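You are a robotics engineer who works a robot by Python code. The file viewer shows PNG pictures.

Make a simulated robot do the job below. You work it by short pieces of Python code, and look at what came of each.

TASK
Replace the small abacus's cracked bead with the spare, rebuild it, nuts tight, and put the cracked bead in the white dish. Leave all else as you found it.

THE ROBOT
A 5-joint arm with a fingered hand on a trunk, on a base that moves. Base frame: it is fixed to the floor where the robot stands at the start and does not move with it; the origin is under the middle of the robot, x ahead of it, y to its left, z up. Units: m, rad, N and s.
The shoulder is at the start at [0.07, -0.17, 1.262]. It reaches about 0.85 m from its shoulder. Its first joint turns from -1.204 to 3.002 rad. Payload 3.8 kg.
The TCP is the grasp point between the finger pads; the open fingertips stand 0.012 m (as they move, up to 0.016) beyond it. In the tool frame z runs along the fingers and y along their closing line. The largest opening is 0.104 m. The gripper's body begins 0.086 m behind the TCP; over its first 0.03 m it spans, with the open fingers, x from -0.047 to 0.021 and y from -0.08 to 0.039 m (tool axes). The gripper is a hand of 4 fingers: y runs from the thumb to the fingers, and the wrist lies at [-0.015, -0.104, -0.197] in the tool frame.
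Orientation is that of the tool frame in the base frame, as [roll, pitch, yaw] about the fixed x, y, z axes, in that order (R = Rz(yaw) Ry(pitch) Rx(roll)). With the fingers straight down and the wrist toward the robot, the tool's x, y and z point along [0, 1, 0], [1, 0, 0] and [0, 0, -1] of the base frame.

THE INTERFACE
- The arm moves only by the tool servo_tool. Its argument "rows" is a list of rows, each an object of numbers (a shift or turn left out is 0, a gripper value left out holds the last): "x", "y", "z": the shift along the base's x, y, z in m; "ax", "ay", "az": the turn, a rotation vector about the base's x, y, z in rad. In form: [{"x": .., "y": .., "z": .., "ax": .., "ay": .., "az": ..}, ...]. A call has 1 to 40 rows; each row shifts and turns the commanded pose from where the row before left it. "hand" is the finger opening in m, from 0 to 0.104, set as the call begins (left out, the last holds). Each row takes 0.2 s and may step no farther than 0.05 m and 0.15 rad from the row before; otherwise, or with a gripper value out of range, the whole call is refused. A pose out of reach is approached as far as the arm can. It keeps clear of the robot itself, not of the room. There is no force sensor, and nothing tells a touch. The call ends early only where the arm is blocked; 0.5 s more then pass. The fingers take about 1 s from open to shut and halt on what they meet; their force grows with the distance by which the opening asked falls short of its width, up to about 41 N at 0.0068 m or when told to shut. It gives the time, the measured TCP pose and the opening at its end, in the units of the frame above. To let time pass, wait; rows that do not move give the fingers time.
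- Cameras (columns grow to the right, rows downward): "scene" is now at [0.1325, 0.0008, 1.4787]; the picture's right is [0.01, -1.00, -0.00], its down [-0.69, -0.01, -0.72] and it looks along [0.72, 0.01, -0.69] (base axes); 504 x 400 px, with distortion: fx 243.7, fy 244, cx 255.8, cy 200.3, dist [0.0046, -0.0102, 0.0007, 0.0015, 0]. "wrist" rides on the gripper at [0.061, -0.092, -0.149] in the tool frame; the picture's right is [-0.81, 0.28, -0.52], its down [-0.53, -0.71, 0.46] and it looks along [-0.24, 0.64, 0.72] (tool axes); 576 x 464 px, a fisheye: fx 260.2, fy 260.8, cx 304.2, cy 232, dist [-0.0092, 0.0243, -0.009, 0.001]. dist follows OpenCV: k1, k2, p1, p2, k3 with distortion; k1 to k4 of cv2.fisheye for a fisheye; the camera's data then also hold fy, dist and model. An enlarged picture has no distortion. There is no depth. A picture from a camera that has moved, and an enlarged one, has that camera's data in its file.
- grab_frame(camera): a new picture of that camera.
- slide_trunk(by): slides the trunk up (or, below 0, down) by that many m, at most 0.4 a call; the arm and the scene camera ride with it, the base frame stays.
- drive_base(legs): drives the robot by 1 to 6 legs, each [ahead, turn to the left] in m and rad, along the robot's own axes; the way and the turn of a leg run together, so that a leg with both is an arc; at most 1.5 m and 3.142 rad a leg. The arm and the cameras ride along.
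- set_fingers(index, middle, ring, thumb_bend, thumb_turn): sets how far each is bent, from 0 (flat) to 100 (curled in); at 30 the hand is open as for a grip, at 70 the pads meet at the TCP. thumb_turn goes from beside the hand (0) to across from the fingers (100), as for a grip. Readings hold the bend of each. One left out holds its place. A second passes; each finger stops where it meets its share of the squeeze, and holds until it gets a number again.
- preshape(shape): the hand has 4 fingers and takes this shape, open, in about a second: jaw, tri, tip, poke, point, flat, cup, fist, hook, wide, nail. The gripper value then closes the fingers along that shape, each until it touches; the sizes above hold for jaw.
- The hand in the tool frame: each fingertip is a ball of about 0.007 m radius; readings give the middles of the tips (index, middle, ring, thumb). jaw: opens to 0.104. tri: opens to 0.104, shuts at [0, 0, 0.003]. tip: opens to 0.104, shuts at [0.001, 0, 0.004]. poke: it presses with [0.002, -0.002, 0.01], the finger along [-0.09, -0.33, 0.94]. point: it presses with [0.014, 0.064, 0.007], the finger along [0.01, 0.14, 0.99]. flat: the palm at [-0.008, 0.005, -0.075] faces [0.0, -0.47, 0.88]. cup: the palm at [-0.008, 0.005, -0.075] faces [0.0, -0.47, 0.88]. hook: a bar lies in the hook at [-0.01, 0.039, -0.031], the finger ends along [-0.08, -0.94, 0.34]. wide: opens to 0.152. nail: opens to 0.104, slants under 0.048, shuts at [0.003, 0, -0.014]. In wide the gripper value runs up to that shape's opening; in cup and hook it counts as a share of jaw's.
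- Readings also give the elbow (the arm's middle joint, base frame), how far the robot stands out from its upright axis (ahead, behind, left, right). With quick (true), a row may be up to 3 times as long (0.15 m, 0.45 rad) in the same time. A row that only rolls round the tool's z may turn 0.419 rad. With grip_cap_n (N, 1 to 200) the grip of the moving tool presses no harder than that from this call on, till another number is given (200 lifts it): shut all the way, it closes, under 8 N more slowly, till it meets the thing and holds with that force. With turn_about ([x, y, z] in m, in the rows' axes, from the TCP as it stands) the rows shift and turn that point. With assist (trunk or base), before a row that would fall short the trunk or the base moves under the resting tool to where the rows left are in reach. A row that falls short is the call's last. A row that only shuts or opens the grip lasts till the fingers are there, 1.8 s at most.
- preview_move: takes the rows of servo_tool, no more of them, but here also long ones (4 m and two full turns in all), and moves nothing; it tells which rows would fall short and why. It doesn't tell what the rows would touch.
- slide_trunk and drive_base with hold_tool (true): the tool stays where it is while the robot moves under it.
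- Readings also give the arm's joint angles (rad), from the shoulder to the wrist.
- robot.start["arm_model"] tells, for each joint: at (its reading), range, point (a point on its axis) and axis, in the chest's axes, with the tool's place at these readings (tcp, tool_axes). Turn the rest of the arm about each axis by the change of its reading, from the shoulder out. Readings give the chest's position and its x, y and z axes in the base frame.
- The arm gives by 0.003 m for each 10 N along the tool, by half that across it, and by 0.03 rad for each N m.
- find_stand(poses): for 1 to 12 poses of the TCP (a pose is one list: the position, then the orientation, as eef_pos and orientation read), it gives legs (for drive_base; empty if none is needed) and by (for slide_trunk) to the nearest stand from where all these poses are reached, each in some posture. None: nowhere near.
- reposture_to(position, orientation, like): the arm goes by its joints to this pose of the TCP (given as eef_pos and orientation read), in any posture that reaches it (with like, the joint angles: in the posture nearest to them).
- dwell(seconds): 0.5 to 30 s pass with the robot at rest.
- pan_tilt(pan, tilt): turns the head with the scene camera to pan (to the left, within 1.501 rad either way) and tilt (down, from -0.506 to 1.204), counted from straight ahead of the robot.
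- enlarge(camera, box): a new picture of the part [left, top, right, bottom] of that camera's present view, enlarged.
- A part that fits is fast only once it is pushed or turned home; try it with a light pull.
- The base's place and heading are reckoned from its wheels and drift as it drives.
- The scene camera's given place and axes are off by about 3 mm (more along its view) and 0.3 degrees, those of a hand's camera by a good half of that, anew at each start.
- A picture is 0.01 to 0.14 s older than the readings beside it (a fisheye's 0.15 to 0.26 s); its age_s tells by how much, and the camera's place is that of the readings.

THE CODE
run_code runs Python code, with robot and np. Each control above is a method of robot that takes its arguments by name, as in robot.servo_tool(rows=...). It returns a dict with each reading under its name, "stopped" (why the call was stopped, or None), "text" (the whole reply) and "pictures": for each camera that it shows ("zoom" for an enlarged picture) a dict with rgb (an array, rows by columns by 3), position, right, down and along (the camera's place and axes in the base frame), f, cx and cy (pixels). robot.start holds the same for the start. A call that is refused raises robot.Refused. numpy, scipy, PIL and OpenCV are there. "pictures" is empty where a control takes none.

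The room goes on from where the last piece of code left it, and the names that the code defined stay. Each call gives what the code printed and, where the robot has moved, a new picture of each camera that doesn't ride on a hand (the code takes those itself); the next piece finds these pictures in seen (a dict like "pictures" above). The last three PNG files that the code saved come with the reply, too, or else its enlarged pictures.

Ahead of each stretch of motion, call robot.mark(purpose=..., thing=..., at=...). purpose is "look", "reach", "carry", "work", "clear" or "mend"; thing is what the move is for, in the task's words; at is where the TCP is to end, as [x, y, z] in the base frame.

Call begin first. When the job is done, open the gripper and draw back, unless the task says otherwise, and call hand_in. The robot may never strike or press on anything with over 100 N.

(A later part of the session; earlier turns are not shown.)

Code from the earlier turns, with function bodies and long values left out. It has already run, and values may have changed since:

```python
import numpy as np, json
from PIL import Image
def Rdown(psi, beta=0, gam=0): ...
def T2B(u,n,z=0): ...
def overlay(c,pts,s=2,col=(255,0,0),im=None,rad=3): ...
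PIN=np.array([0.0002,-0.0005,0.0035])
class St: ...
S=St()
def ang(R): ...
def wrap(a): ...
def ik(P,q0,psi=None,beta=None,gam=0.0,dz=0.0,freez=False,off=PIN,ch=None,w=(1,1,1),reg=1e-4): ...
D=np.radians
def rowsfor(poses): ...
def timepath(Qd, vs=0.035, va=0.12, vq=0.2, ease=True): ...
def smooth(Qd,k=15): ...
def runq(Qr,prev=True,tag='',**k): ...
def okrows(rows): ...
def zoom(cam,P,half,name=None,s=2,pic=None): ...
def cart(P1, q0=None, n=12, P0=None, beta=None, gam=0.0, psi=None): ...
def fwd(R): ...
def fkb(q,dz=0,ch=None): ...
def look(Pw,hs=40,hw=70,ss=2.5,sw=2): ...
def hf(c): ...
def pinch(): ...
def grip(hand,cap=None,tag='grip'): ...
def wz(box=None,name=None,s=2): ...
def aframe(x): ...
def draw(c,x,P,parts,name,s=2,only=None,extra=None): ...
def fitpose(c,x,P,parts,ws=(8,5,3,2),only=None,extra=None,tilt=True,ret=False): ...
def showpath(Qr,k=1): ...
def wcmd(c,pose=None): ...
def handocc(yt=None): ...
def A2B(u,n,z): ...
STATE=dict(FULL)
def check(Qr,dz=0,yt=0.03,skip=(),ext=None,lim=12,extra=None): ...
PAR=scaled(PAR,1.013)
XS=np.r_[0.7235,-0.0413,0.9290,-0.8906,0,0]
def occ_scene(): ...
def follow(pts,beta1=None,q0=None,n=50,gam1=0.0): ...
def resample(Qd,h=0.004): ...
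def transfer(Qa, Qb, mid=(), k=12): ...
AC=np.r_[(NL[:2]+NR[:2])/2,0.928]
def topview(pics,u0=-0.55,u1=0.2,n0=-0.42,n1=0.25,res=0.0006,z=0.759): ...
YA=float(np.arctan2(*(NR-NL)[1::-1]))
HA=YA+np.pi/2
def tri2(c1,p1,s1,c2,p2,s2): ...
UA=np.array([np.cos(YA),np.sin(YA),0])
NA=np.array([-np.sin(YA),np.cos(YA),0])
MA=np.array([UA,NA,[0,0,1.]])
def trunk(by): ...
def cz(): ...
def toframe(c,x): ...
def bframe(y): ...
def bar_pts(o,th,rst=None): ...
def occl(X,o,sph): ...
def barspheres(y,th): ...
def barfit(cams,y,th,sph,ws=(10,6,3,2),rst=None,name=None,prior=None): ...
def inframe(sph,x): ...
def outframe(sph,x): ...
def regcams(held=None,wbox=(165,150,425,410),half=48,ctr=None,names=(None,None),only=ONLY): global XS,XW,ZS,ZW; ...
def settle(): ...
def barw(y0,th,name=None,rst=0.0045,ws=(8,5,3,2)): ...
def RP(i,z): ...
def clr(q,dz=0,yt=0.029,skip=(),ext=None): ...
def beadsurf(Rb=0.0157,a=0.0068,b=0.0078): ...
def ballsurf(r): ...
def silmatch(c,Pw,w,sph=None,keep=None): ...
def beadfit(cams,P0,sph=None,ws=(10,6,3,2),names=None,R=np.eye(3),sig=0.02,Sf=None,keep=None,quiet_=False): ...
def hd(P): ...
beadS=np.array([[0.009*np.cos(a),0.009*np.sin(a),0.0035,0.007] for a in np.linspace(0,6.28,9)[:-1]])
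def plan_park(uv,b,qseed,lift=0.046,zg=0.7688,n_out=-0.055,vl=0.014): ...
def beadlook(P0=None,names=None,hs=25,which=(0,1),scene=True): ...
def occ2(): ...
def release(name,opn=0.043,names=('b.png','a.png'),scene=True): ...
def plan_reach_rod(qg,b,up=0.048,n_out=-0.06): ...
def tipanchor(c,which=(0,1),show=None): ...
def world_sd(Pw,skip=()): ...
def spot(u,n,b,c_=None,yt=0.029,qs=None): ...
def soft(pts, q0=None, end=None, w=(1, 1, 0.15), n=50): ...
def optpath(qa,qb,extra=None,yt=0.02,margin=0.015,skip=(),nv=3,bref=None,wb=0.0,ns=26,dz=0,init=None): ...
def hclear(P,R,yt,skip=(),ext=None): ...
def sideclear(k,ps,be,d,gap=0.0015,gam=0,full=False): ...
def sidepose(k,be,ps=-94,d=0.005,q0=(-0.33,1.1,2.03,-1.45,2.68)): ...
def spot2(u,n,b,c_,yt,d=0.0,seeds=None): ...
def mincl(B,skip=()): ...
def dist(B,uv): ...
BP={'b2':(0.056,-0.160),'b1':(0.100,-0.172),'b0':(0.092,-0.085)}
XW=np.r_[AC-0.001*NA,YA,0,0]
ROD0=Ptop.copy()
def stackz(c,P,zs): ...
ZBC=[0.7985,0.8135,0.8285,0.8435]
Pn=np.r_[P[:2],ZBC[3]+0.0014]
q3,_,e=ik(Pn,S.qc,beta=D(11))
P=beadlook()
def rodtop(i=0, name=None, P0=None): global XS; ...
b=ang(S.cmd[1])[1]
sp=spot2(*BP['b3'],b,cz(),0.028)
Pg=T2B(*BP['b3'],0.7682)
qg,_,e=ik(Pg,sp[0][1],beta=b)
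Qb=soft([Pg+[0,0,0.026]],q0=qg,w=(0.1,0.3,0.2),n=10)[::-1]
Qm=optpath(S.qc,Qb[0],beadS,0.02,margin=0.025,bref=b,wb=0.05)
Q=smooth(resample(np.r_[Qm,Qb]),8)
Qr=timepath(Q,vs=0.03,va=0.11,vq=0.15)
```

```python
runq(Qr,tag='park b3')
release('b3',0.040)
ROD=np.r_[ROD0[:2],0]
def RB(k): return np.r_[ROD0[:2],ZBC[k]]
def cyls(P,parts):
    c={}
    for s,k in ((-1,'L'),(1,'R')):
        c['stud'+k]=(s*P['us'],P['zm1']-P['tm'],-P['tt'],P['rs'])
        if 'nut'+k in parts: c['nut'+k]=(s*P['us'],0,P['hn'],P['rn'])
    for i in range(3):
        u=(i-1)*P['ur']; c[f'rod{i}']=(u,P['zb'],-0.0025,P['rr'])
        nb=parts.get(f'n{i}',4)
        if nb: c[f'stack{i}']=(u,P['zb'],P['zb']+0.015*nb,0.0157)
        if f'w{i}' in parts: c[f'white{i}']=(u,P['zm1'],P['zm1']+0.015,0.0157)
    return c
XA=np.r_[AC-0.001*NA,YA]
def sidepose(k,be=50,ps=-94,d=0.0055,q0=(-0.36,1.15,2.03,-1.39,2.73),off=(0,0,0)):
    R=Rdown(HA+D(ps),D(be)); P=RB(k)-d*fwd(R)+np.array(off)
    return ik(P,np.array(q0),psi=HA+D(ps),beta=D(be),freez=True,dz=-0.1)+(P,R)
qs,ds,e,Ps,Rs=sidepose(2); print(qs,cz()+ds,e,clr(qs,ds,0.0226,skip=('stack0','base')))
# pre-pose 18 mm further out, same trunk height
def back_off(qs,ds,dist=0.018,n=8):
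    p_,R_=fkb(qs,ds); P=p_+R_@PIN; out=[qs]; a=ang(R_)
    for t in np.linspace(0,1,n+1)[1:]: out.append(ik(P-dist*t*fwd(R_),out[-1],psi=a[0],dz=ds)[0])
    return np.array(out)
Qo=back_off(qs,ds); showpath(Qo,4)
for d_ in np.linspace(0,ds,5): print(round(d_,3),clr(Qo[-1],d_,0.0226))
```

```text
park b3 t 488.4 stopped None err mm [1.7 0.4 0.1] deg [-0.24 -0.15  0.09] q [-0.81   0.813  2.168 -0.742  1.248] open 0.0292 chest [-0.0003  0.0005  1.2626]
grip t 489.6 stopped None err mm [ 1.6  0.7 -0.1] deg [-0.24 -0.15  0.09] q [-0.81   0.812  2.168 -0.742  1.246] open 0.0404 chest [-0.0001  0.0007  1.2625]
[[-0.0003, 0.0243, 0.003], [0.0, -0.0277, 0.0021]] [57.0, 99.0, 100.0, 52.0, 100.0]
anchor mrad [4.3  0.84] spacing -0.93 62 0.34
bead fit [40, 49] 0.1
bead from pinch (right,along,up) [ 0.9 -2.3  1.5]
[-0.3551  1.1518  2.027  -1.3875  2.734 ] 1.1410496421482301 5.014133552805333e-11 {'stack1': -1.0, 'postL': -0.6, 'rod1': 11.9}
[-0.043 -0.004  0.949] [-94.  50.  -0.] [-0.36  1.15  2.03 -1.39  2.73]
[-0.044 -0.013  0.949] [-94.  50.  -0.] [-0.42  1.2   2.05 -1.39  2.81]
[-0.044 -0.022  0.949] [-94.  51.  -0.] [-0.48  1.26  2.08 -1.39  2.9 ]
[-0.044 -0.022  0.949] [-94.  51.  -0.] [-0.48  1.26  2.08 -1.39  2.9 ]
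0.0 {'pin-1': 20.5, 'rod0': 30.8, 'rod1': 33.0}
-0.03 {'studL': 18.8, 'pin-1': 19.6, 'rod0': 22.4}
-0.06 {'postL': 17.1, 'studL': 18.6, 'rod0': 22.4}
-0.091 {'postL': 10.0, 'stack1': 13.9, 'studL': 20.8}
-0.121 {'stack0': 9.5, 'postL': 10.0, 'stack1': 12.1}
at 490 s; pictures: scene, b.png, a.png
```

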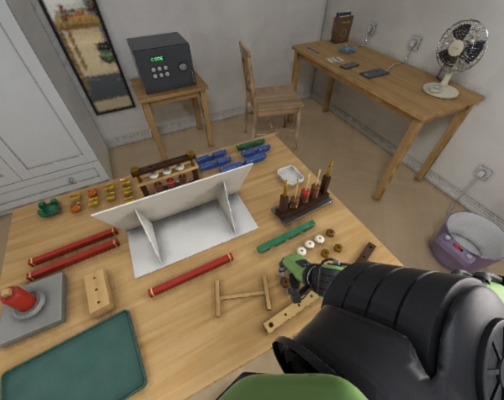

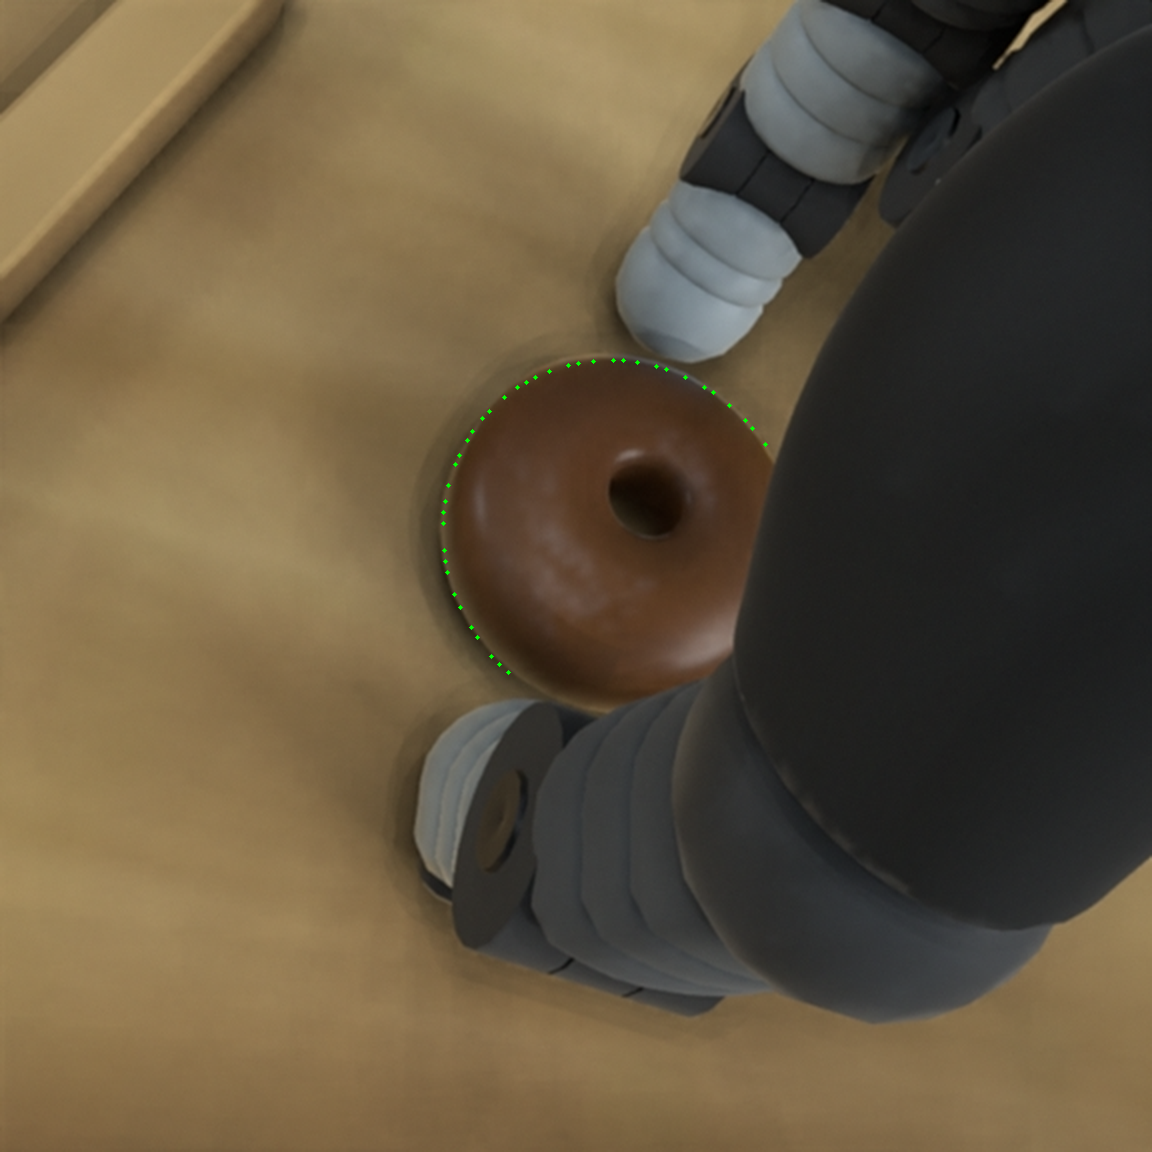

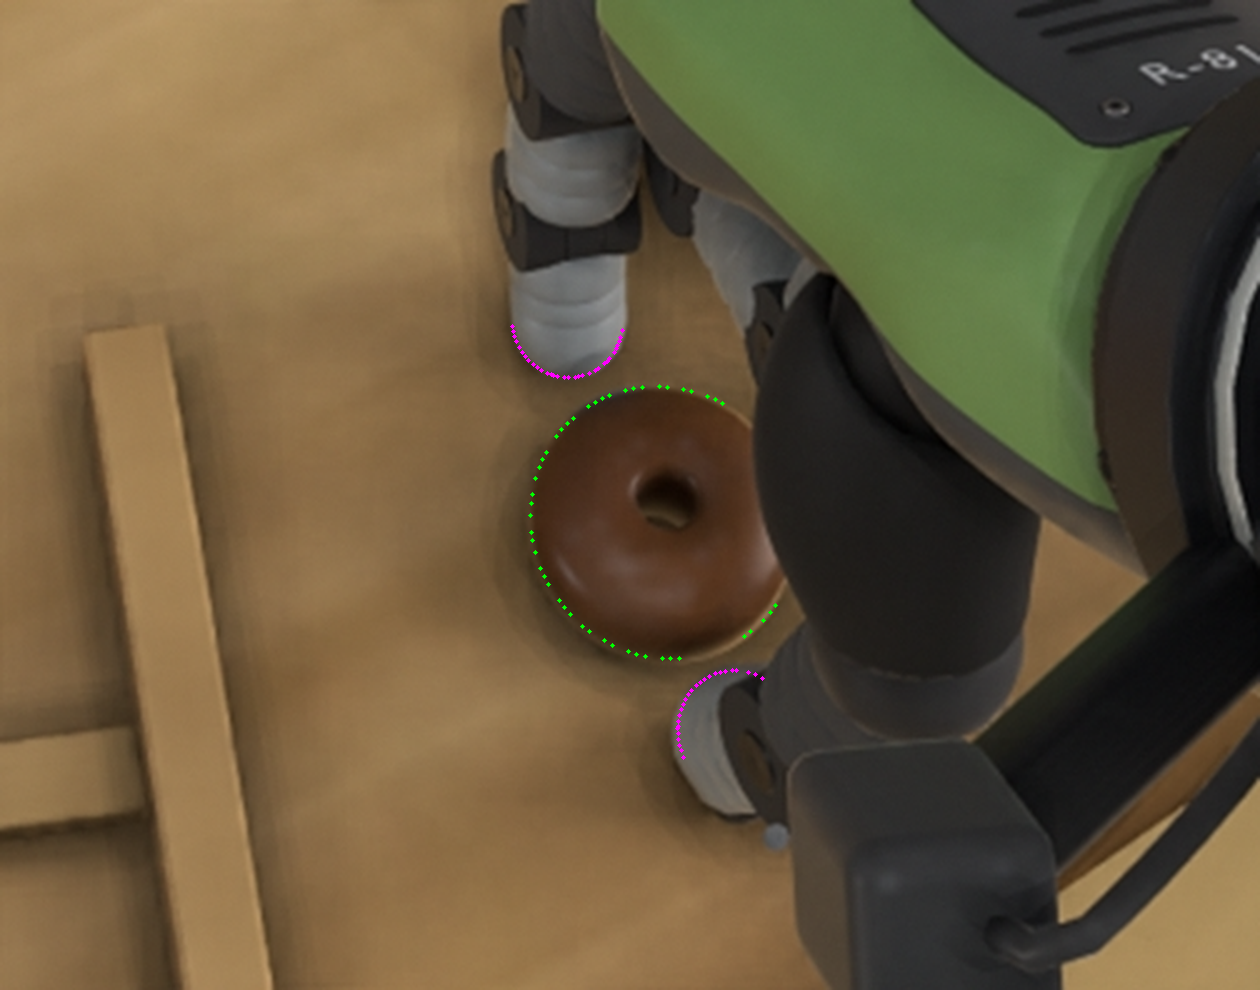

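```python
Qa=soft([pinch()+[0,0,0.024]],w=(0.1,0.3,0.2),n=10)
Qm=optpath(Qa[-1],Qo[-1],None,0.026,margin=0.025)
Q=smooth(resample(Qm),8); Qr=timepath(Q,vs=0.035,va=0.12,vq=0.16); showpath(Qr,3); check(Q[::2],yt=0.026,lim=20); check(Qa,yt=0.027)
assert okrows(rowsfor([fkb(q) for q in timepath(Qa,vs=0.02)+Qr]))[0]
robot.mark(purpose='reach',thing='second brown bead',at=Ps.tolist())
runq(timepath(Qa,vs=0.025),tag='up')
runq(Qr,tag='before b2',hand=0.031)
trunk(ds); settle(); print(S.tips.tolist(),S.r['bend'])
Za,Zb=look(RB(2),hs=28,hw=75)
```

```text
[-0.23  -0.195  0.801] [-16.  13.   0.] [-0.83  0.96  2.26 -0.82  1.45]
[-0.203 -0.134  0.834] [-34.  19.  -2.] [-0.71  1.05  2.24 -0.96  1.81]
[-0.15  -0.097  0.852] [-53.  24.  -3.] [-0.64  1.11  2.18 -1.11  2.13]
[-0.104 -0.064  0.883] [-71.  33.  -4.] [-0.58  1.17  2.14 -1.24  2.45]
[-0.063 -0.034  0.926] [-87.  44.  -2.] [-0.51  1.23  2.1  -1.35  2.75]
[-0.044 -0.022  0.949] [-94.  51.  -0.] [-0.48  1.26  2.08 -1.39  2.9 ]
clearance {'pin-1': (17.4, 93), 'ob1': (18.4, 0), 'p_b3': (10.6, 0)} of 96
clearance {'ob1': (10.6, 0), 'table': (-0.3, 0), 'p_b3': (1.5, 0)} of 11
up t 491.5 stopped None err mm [ 5.5 -0.6 -1.5] deg [ 0.05 -0.16 -0.09] q [-0.85   0.942  2.239 -0.789  1.379] open 0.0405 chest [0.0001 0.0007 1.2625]
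before b2 t 495.0 stopped None err mm [ 0.5  2.1 -1.6] deg [0.05 0.28 0.05] q [-0.476  1.244  2.077 -1.393  2.887] open 0.0334 chest [0.0002 0.0007 1.2625]
trunk t 496.9 stopped None err mm [ 1.2  0.2 -1.1] deg [-0.07  0.33 -0.04] q [-0.476  1.246  2.079 -1.393  2.889] open 0.0334 chest [-0.0008  0.0003  1.1424]
[[-0.0003, 0.0229, 0.0049], [-0.0091, -0.0044, -0.047], [-0.0244, -0.007, -0.0546], [-0.0007, -0.0239, 0.003]] [57.0, 93.0, 95.0, 57.0, 100.0]
at 497 s; pictures: scene, a.png, b.png
```

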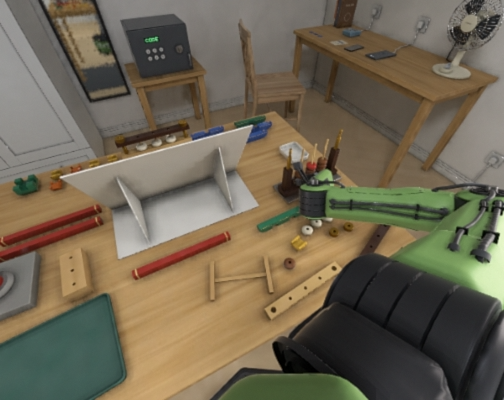

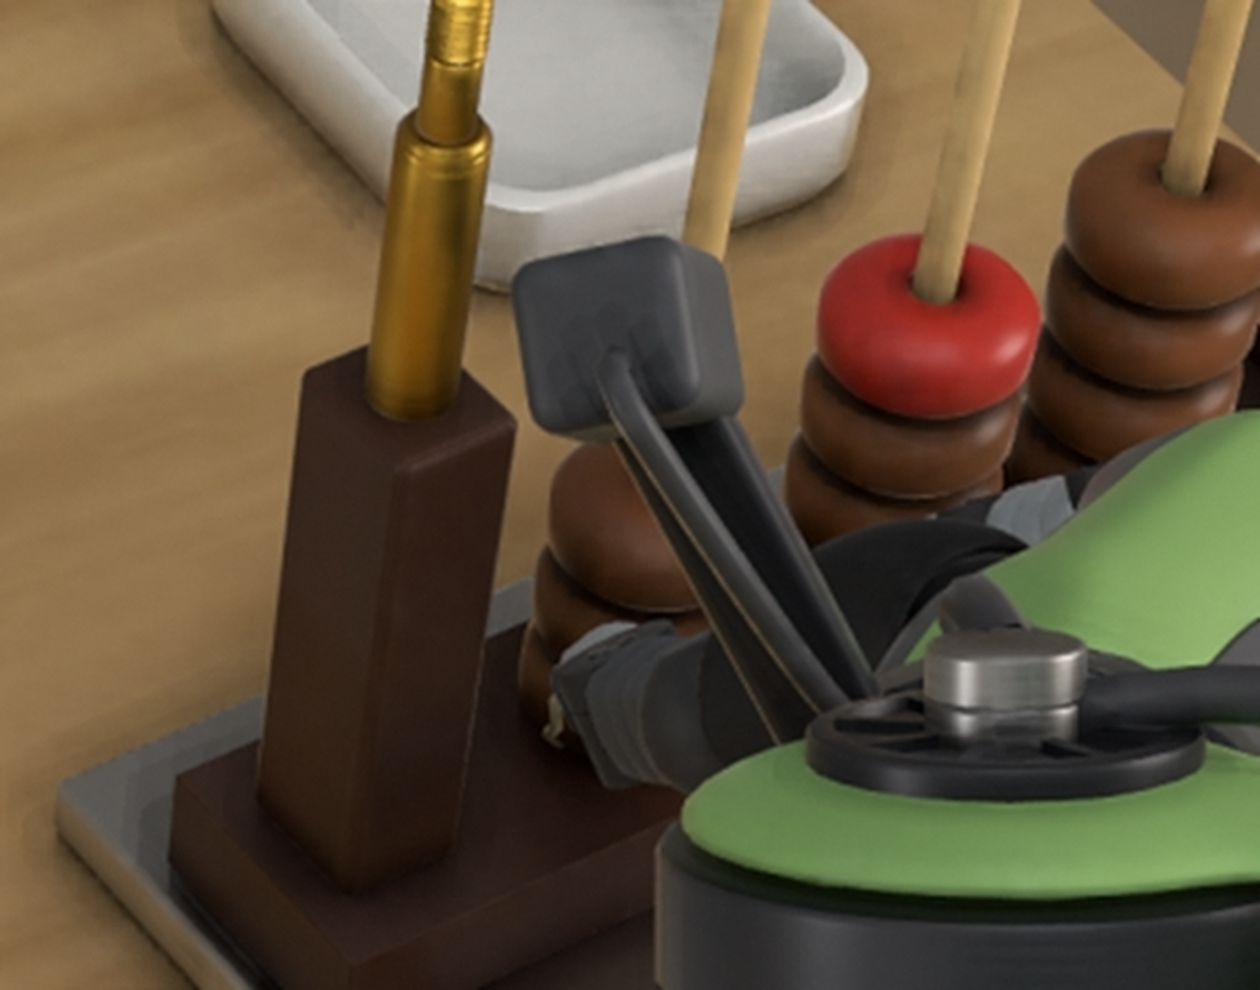

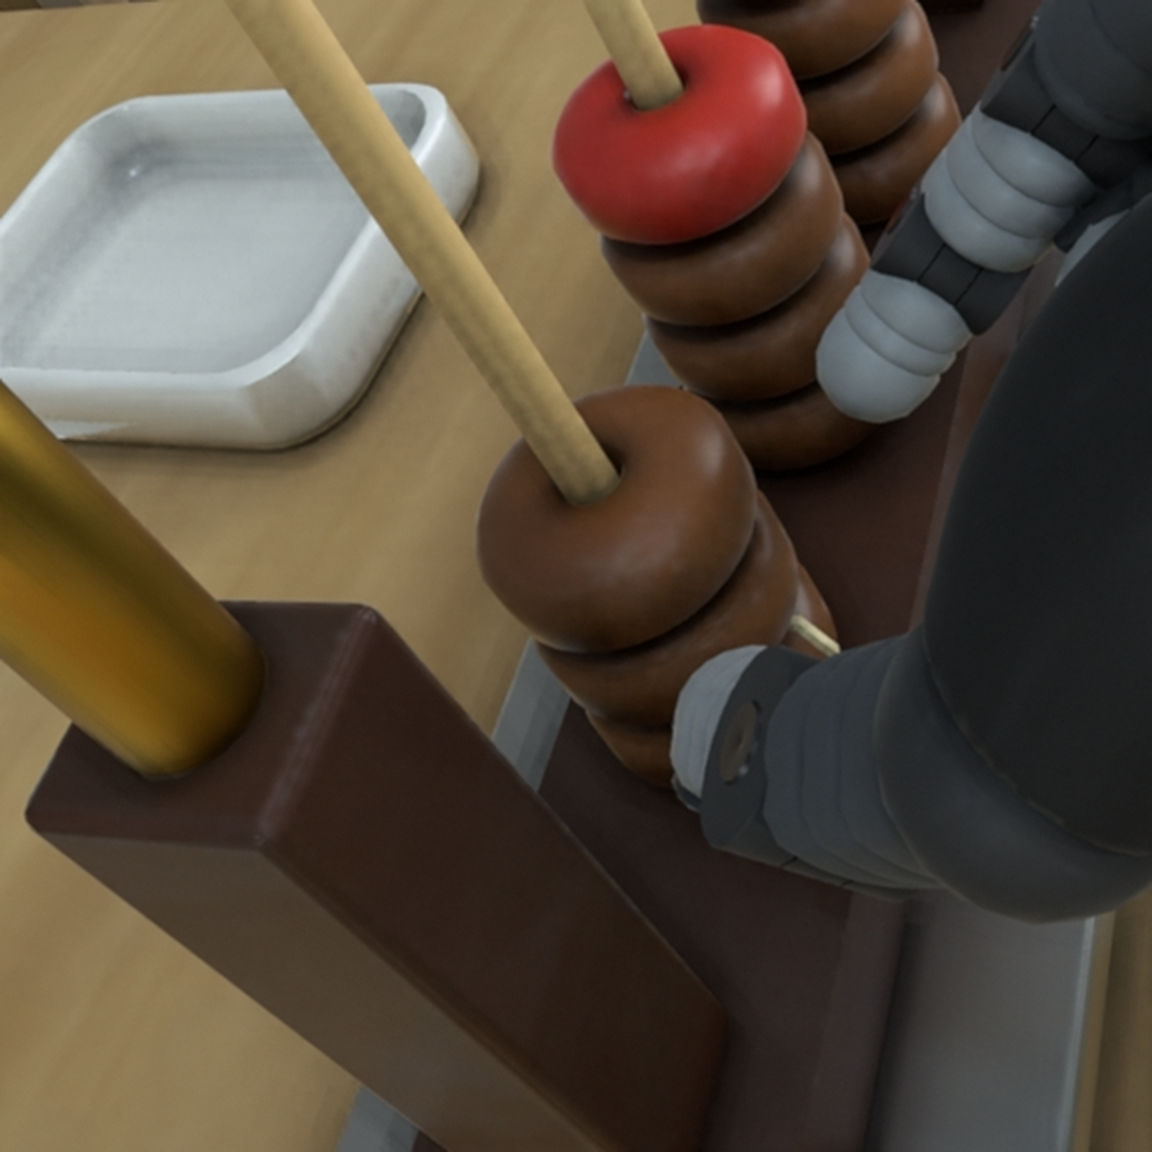

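```python
def wreg(box=(110,110,400,400),name=None,only=('studL','studR','postL','postR','plate','rod0','rod1','rod2','base')):
    global XW
    Z=wcmd(wz(list(box))); x,n_,md=fitpose(Z,XW[:4],PAR,STATE,(10,6,3,2),only=only,extra=handocc(),ret=True,tilt=False); XW=np.r_[x,0,0]
    if name: draw(Z,x,PAR,STATE,name,2,only=only,extra=handocc())
    print('abacus by wrist',(MA@(x[:3]-AC)*1000).round(1),np.degrees(x[3]-YA).round(2),n_,round(md,2)); return x,Z
x,Z=wreg(name='c.png')
Zw=wcmd(Zb)
P=beadfit([Zw],RB(2),occ2(),names=('b.png',)); print((MA@(P-RB(2))*1000).round(1))
Pr=beadfit([Zw],RB(3)+0.0453*UA,occ2()); print((MA@(Pr-RB(3)-0.0453*UA)*1000).round(1))
for Pq,z in ((P,ZBC[2]),(Pr,ZBC[3])):
    o=Zw['position']; Pz=o+(Pq-o)*(z-o[2])/(Pq[2]-o[2]); print('at known height',(MA@(Pz-RB(2))*1000).round(1))
```

```text
abacus by wrist [-0.3  0.1  2.7] 0.46 359 0.46
bead fit [69] 0.09
[0.7 1.6 0.3]
bead fit [70] 0.11
[1.3 2.2 0.1]
at known height [0.9 1.8 0. ]
at known height [46.7  2.2 15. ]
at 497 s; pictures: c.png, b.png
```

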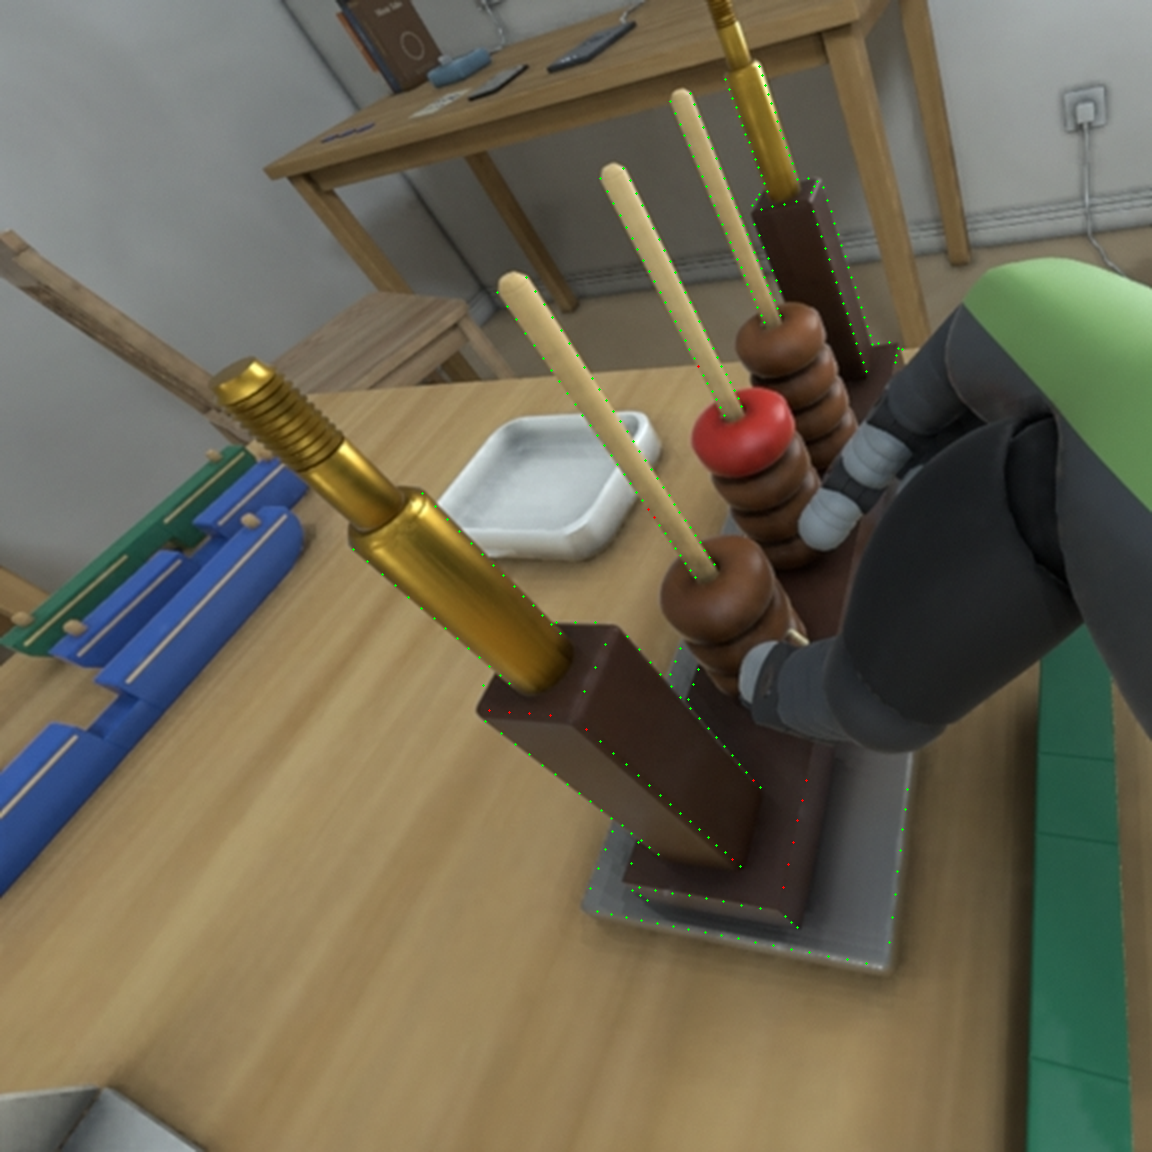

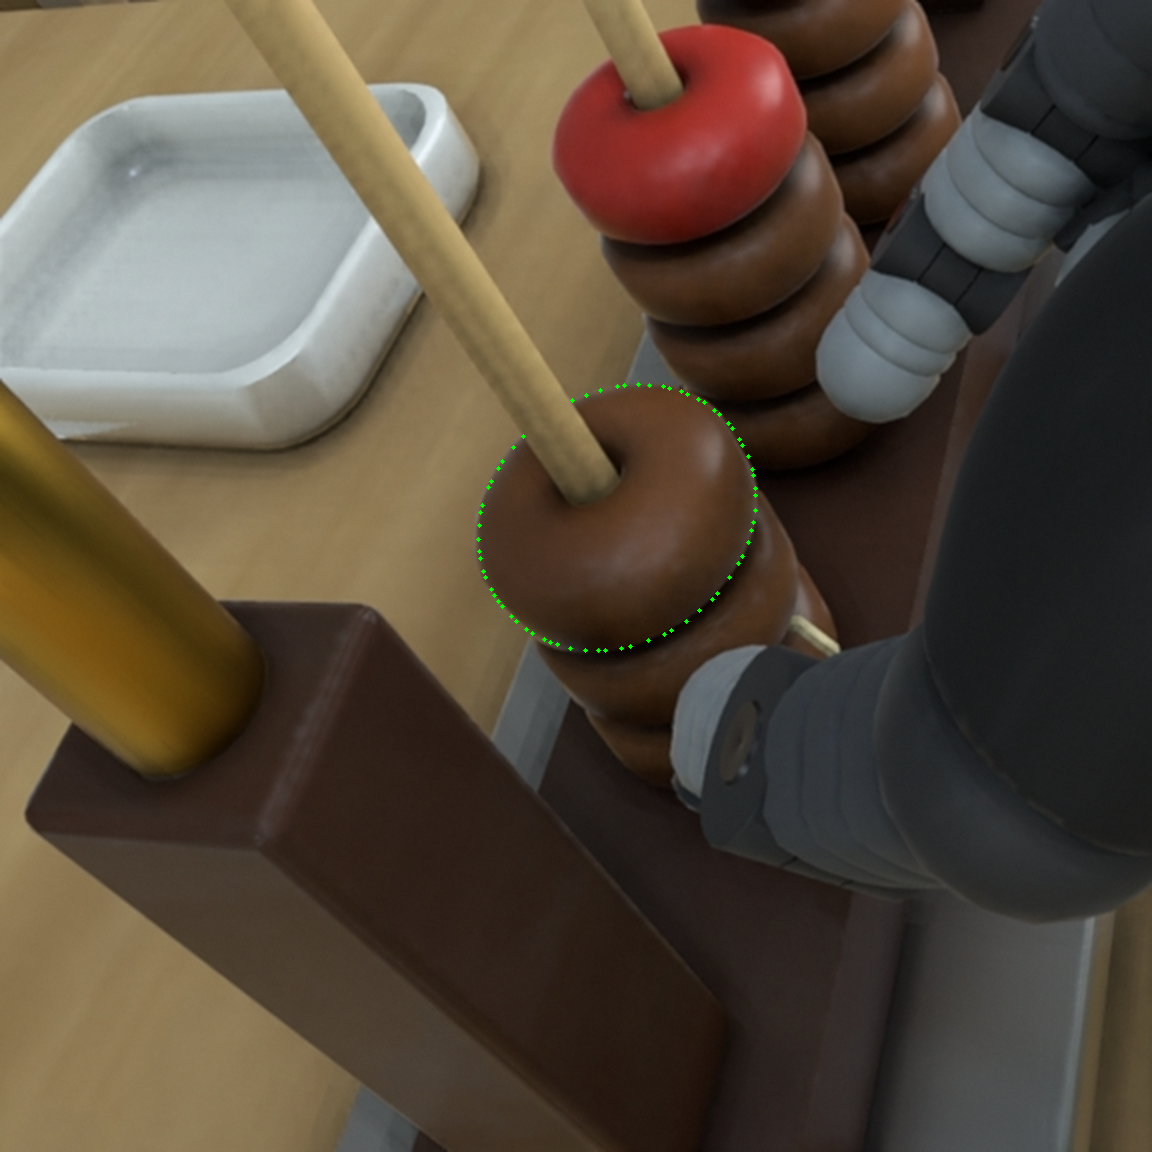

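```python
OFFS=0.0001*UA+0.0011*NA+np.array([0,0,0.0014])
Rs=Rdown(HA+D(-94),D(50)); Ps=RB(2)+OFFS-0.0055*fwd(Rs)
Q=cart(Ps,psi=HA+D(-94)); showpath(Q,6)
runq(timepath(Q,vs=0.008),tag='in'); settle()
x,Z=wreg()
Zb=zoom('wrist',pinch(),55,'b.png',2); Zw=wcmd(Zb)
P=beadfit([Zw],RB(2)+OFFS,occ2()); print((MA@(P-RB(2))*1000).round(1),hf(S.cmd[1].T@(P-S.cmd[0])).round(1))
Za=zoom('scene',RB(2),20,'a.png',2.5)
```

```text
[-0.044 -0.022  0.828] [-94.  51.  -0.] [-0.48  1.26  2.08 -1.39  2.9 ]
[-0.044 -0.012  0.829] [-94.  50.   0.] [-0.41  1.2   2.05 -1.39  2.81]
[-0.043 -0.003  0.83 ] [-94.  50.   0.] [-0.35  1.15  2.03 -1.39  2.73]
[-0.043 -0.003  0.83 ] [-94.  50.   0.] [-0.35  1.15  2.03 -1.39  2.73]
in t 498.6 stopped None err mm [ 2.7 -0.2 -2.3] deg [0.1  0.34 0.08] q [-0.349  1.145  2.018 -1.379  2.726] open 0.0329 chest [-0.0005 -0.      1.1424]
abacus by wrist [-0.5 -1.1  4.7] 0.3 348 0.47
bead fit [47] 0.1
[1.3 1.1 0. ] [ 5.6  1.2 -1.4]
at 499 s; pictures: scene, b.png, a.png
```

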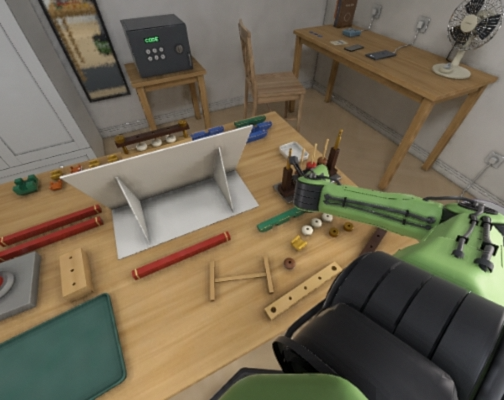

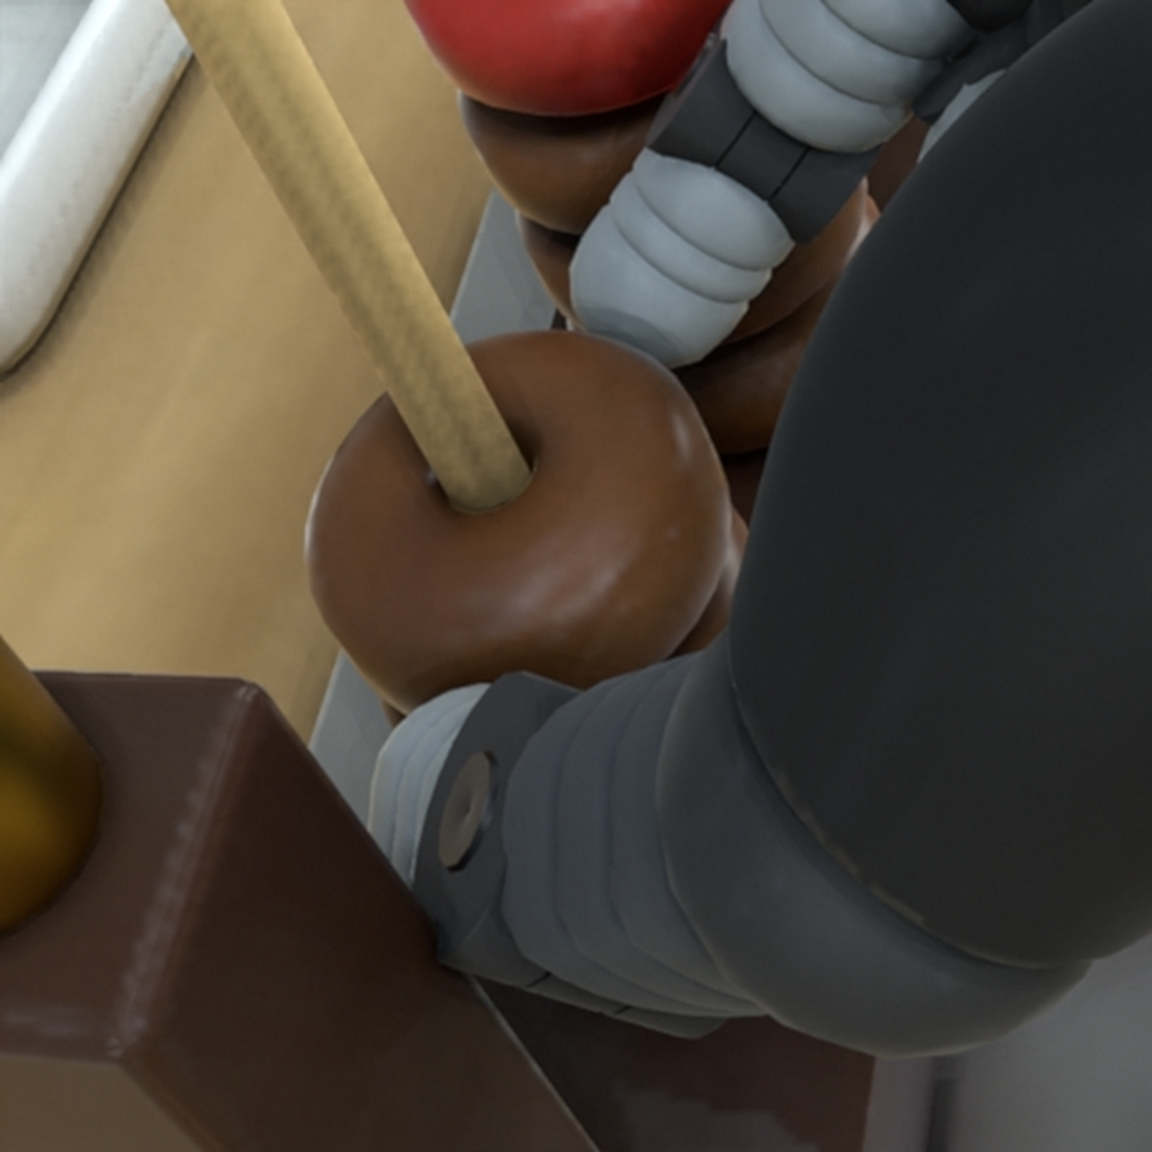

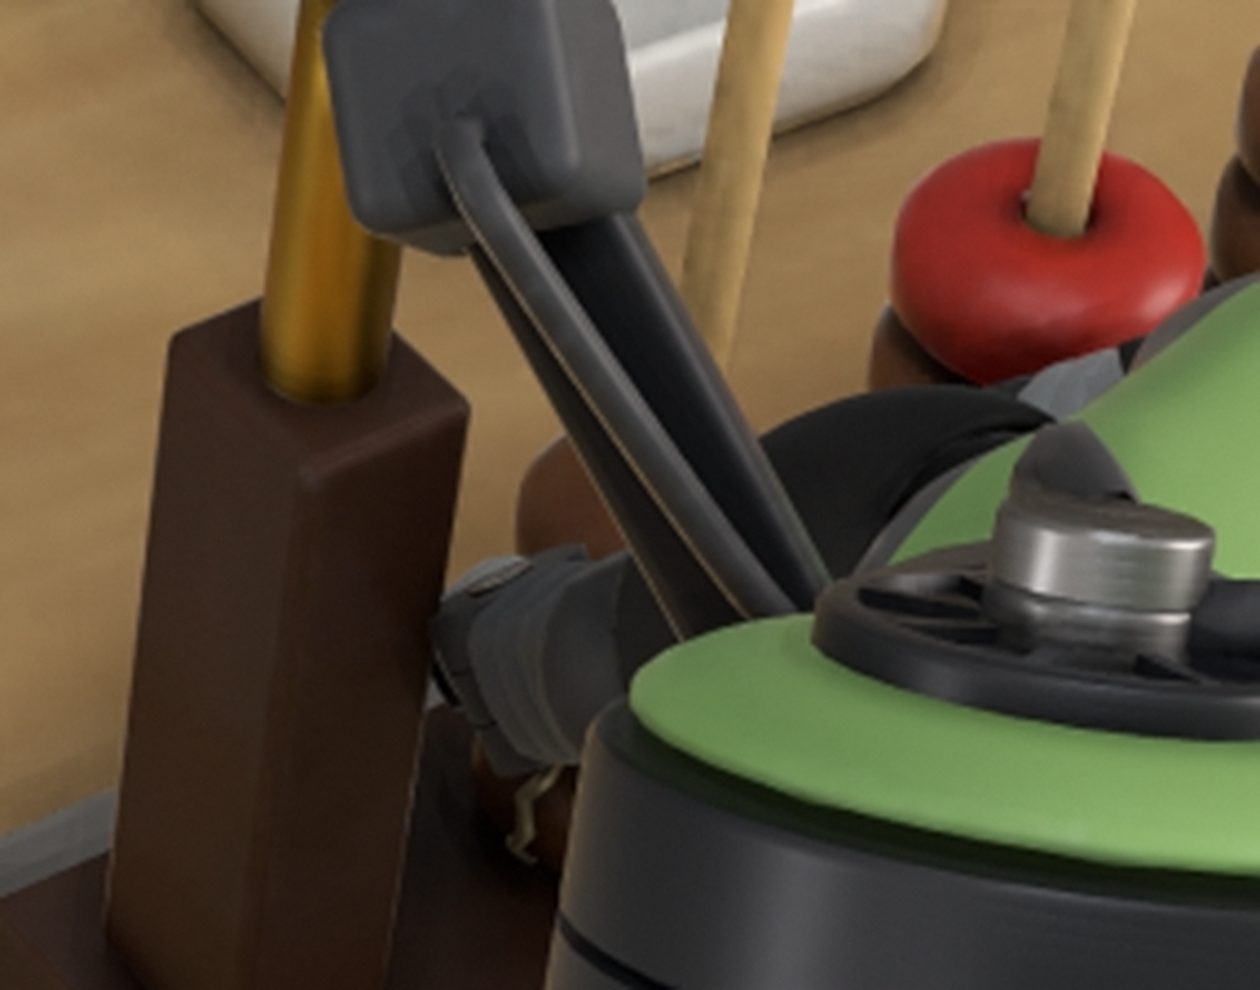

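```python
grip(0.0,5); settle()
Zw=wcmd(zoom('wrist',pinch(),55,'a.png',2))
P=beadfit([Zw],P,occ2()); print(hf(S.cmd[1].T@(P-S.cmd[0])).round(1))
robot.mark(purpose='carry',thing='second brown bead',at=T2B(*BP['b2'],0.769).tolist())
trunk(0.012); settle()
Zw=wcmd(zoom('wrist',pinch(),55,'b.png',2))
P=beadfit([Zw],P+[0,0,0.012],occ2()); print(hf(S.cmd[1].T@(P-S.cmd[0])).round(1))
```

```text
grip t 501.1 stopped None err mm [ 2.1 -0.8 -0.4] deg [-0.01  0.12  0.16] q [-0.356  1.154  2.021 -1.381  2.738] open 0.0274 chest [-0.0005  0.0004  1.1424]
[[-0.0004, 0.02, 0.0028], [0.0003, -0.0193, 0.0033]] [60.0, 100.0, 100.0, 61.0, 100.0]
bead fit [42] 0.06
[ 5.4  0.9 -0.2]
trunk t 502.5 stopped None err mm [ 2.1 -0.  -1.8] deg [-0.01  0.12  0.1 ] q [-0.353  1.152  2.021 -1.382  2.735] open 0.0274 chest [ 0.0006 -0.0012  1.1532]
bead fit [39] 0.06
[ 5.8  1.5 -0.9]
at 503 s; pictures: scene, a.png, b.png
```

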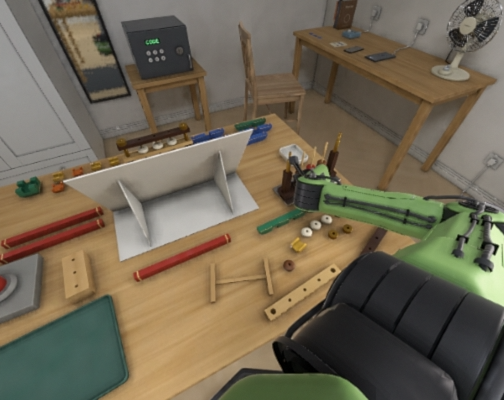

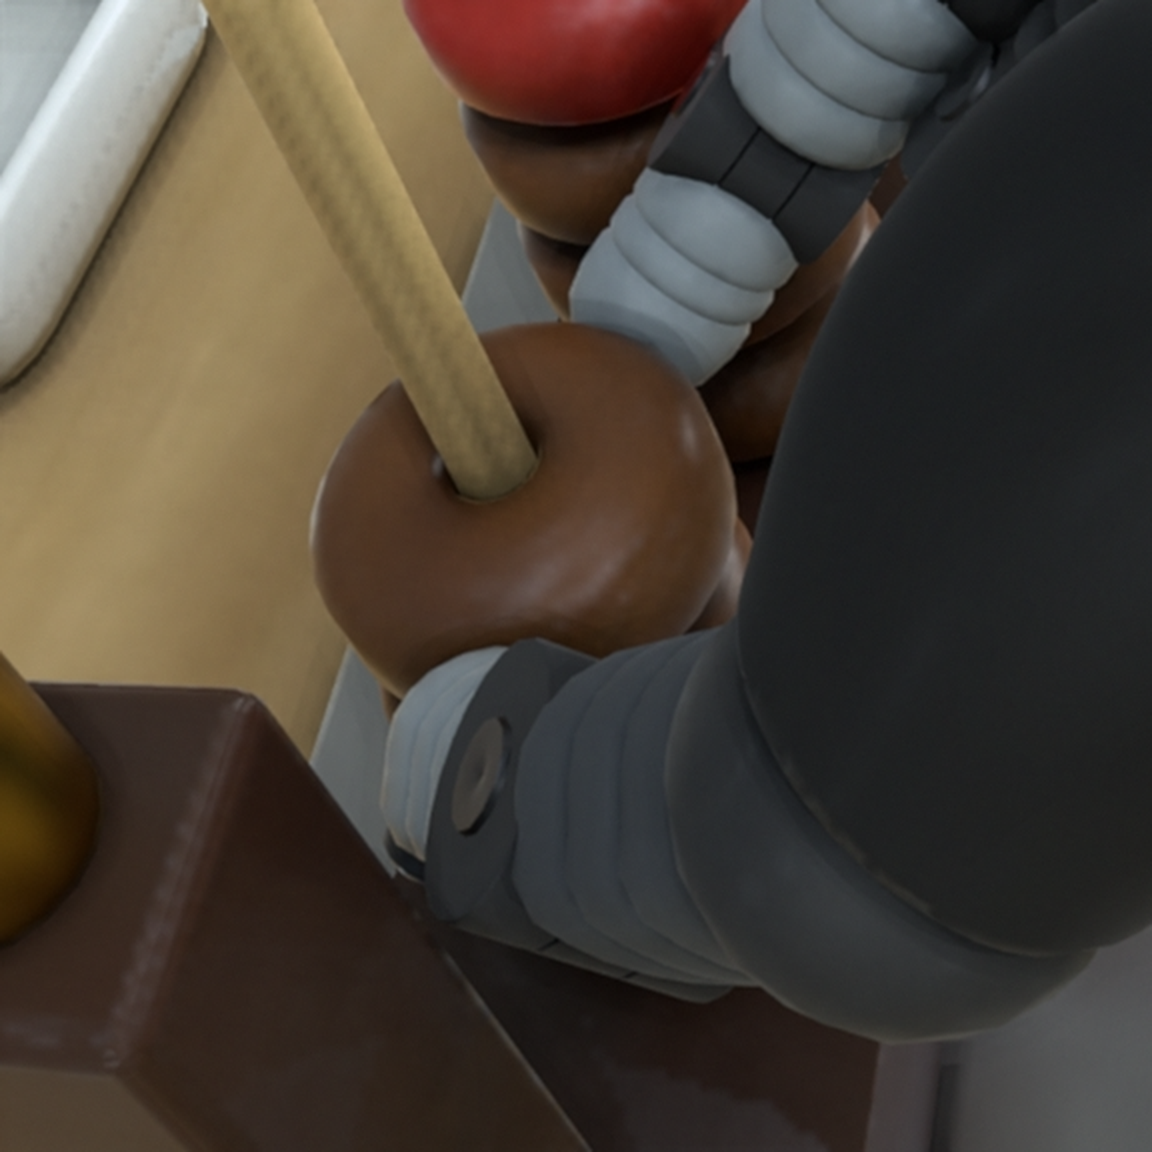

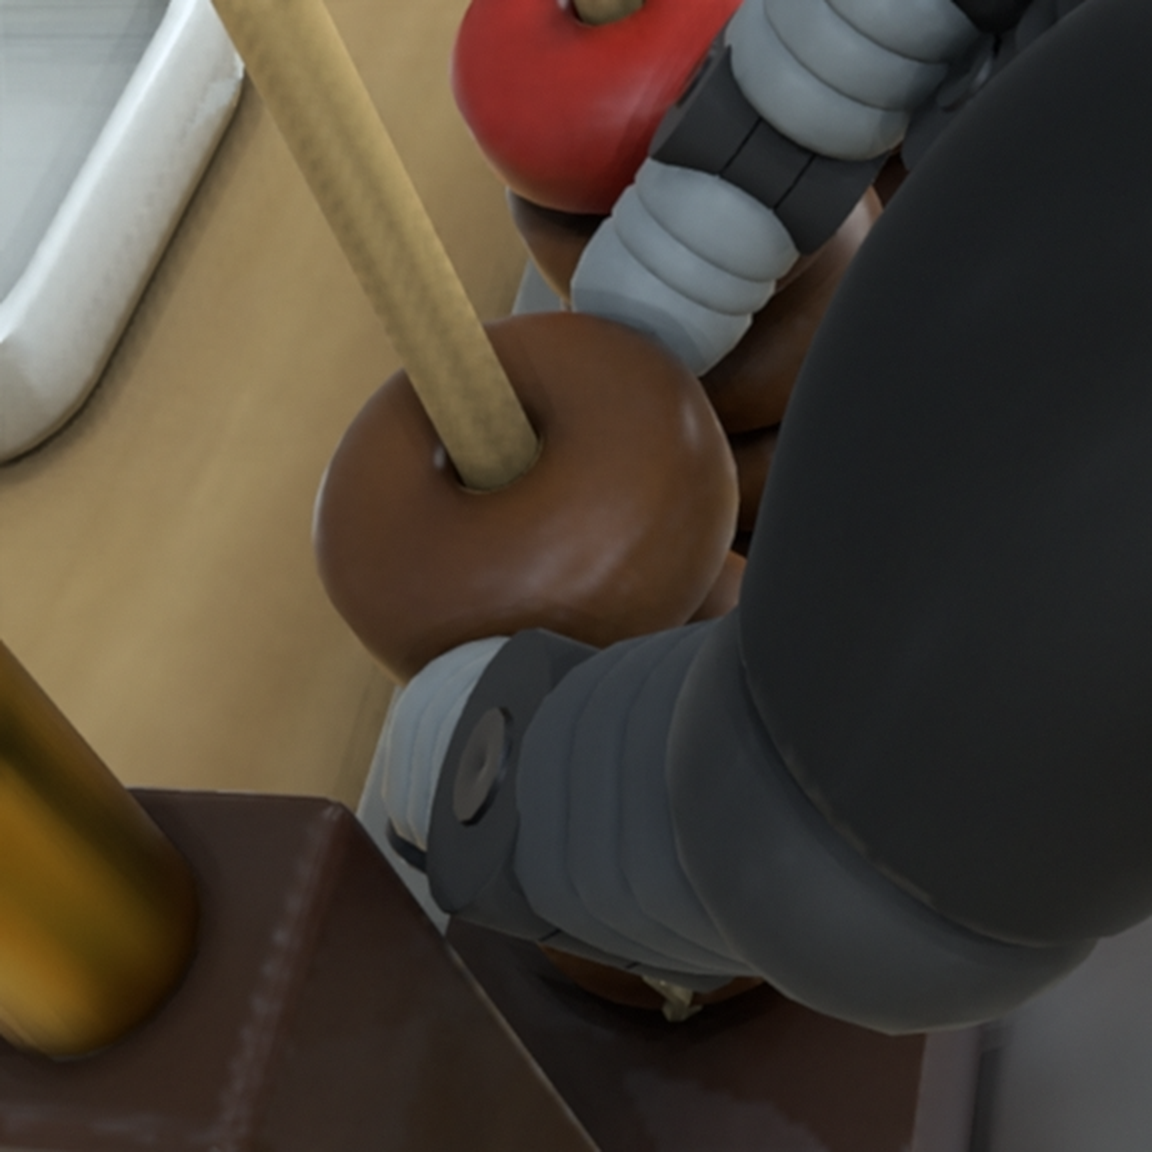

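```python
trunk(0.07); settle(); STATE['n0']=2
Zw=wcmd(zoom('wrist',pinch(),55,'b.png',2))
P=beadfit([Zw],P+[0,0,0.07],occ2()); print(hf(S.cmd[1].T@(P-S.cmd[0])).round(1),(MA@(P-RB(2))*1000).round(1))
x,Z=wreg(name='c.png',only=('studL','studR','postL','postR','plate','rod1','rod2','base'))
im=overlay(Z,[aframe(XW)[0]+aframe(XW)[1]@np.array([-0.0456,s_*0.00285,z]) for z in np.arange(-0.1,-0.02,0.01) for s_ in (-1,1)],2,(255,0,0),rad=1); Image.fromarray(im).save('c.png')
```

```text
trunk t 504.4 stopped None err mm [ 2.8 -1.9 -1.4] deg [0.04 0.37 0.04] q [-0.353  1.147  2.018 -1.379  2.731] open 0.0274 chest [ 0.     -0.0016  1.2248]
bead fit [43] 0.05
[ 5.8  1.6 -0.9] [ 1.7  1.3 82.5]
abacus by wrist [-1.1 -0.   6.9] 0.33 228 0.32
at 505 s; pictures: scene, b.png, c.png
```

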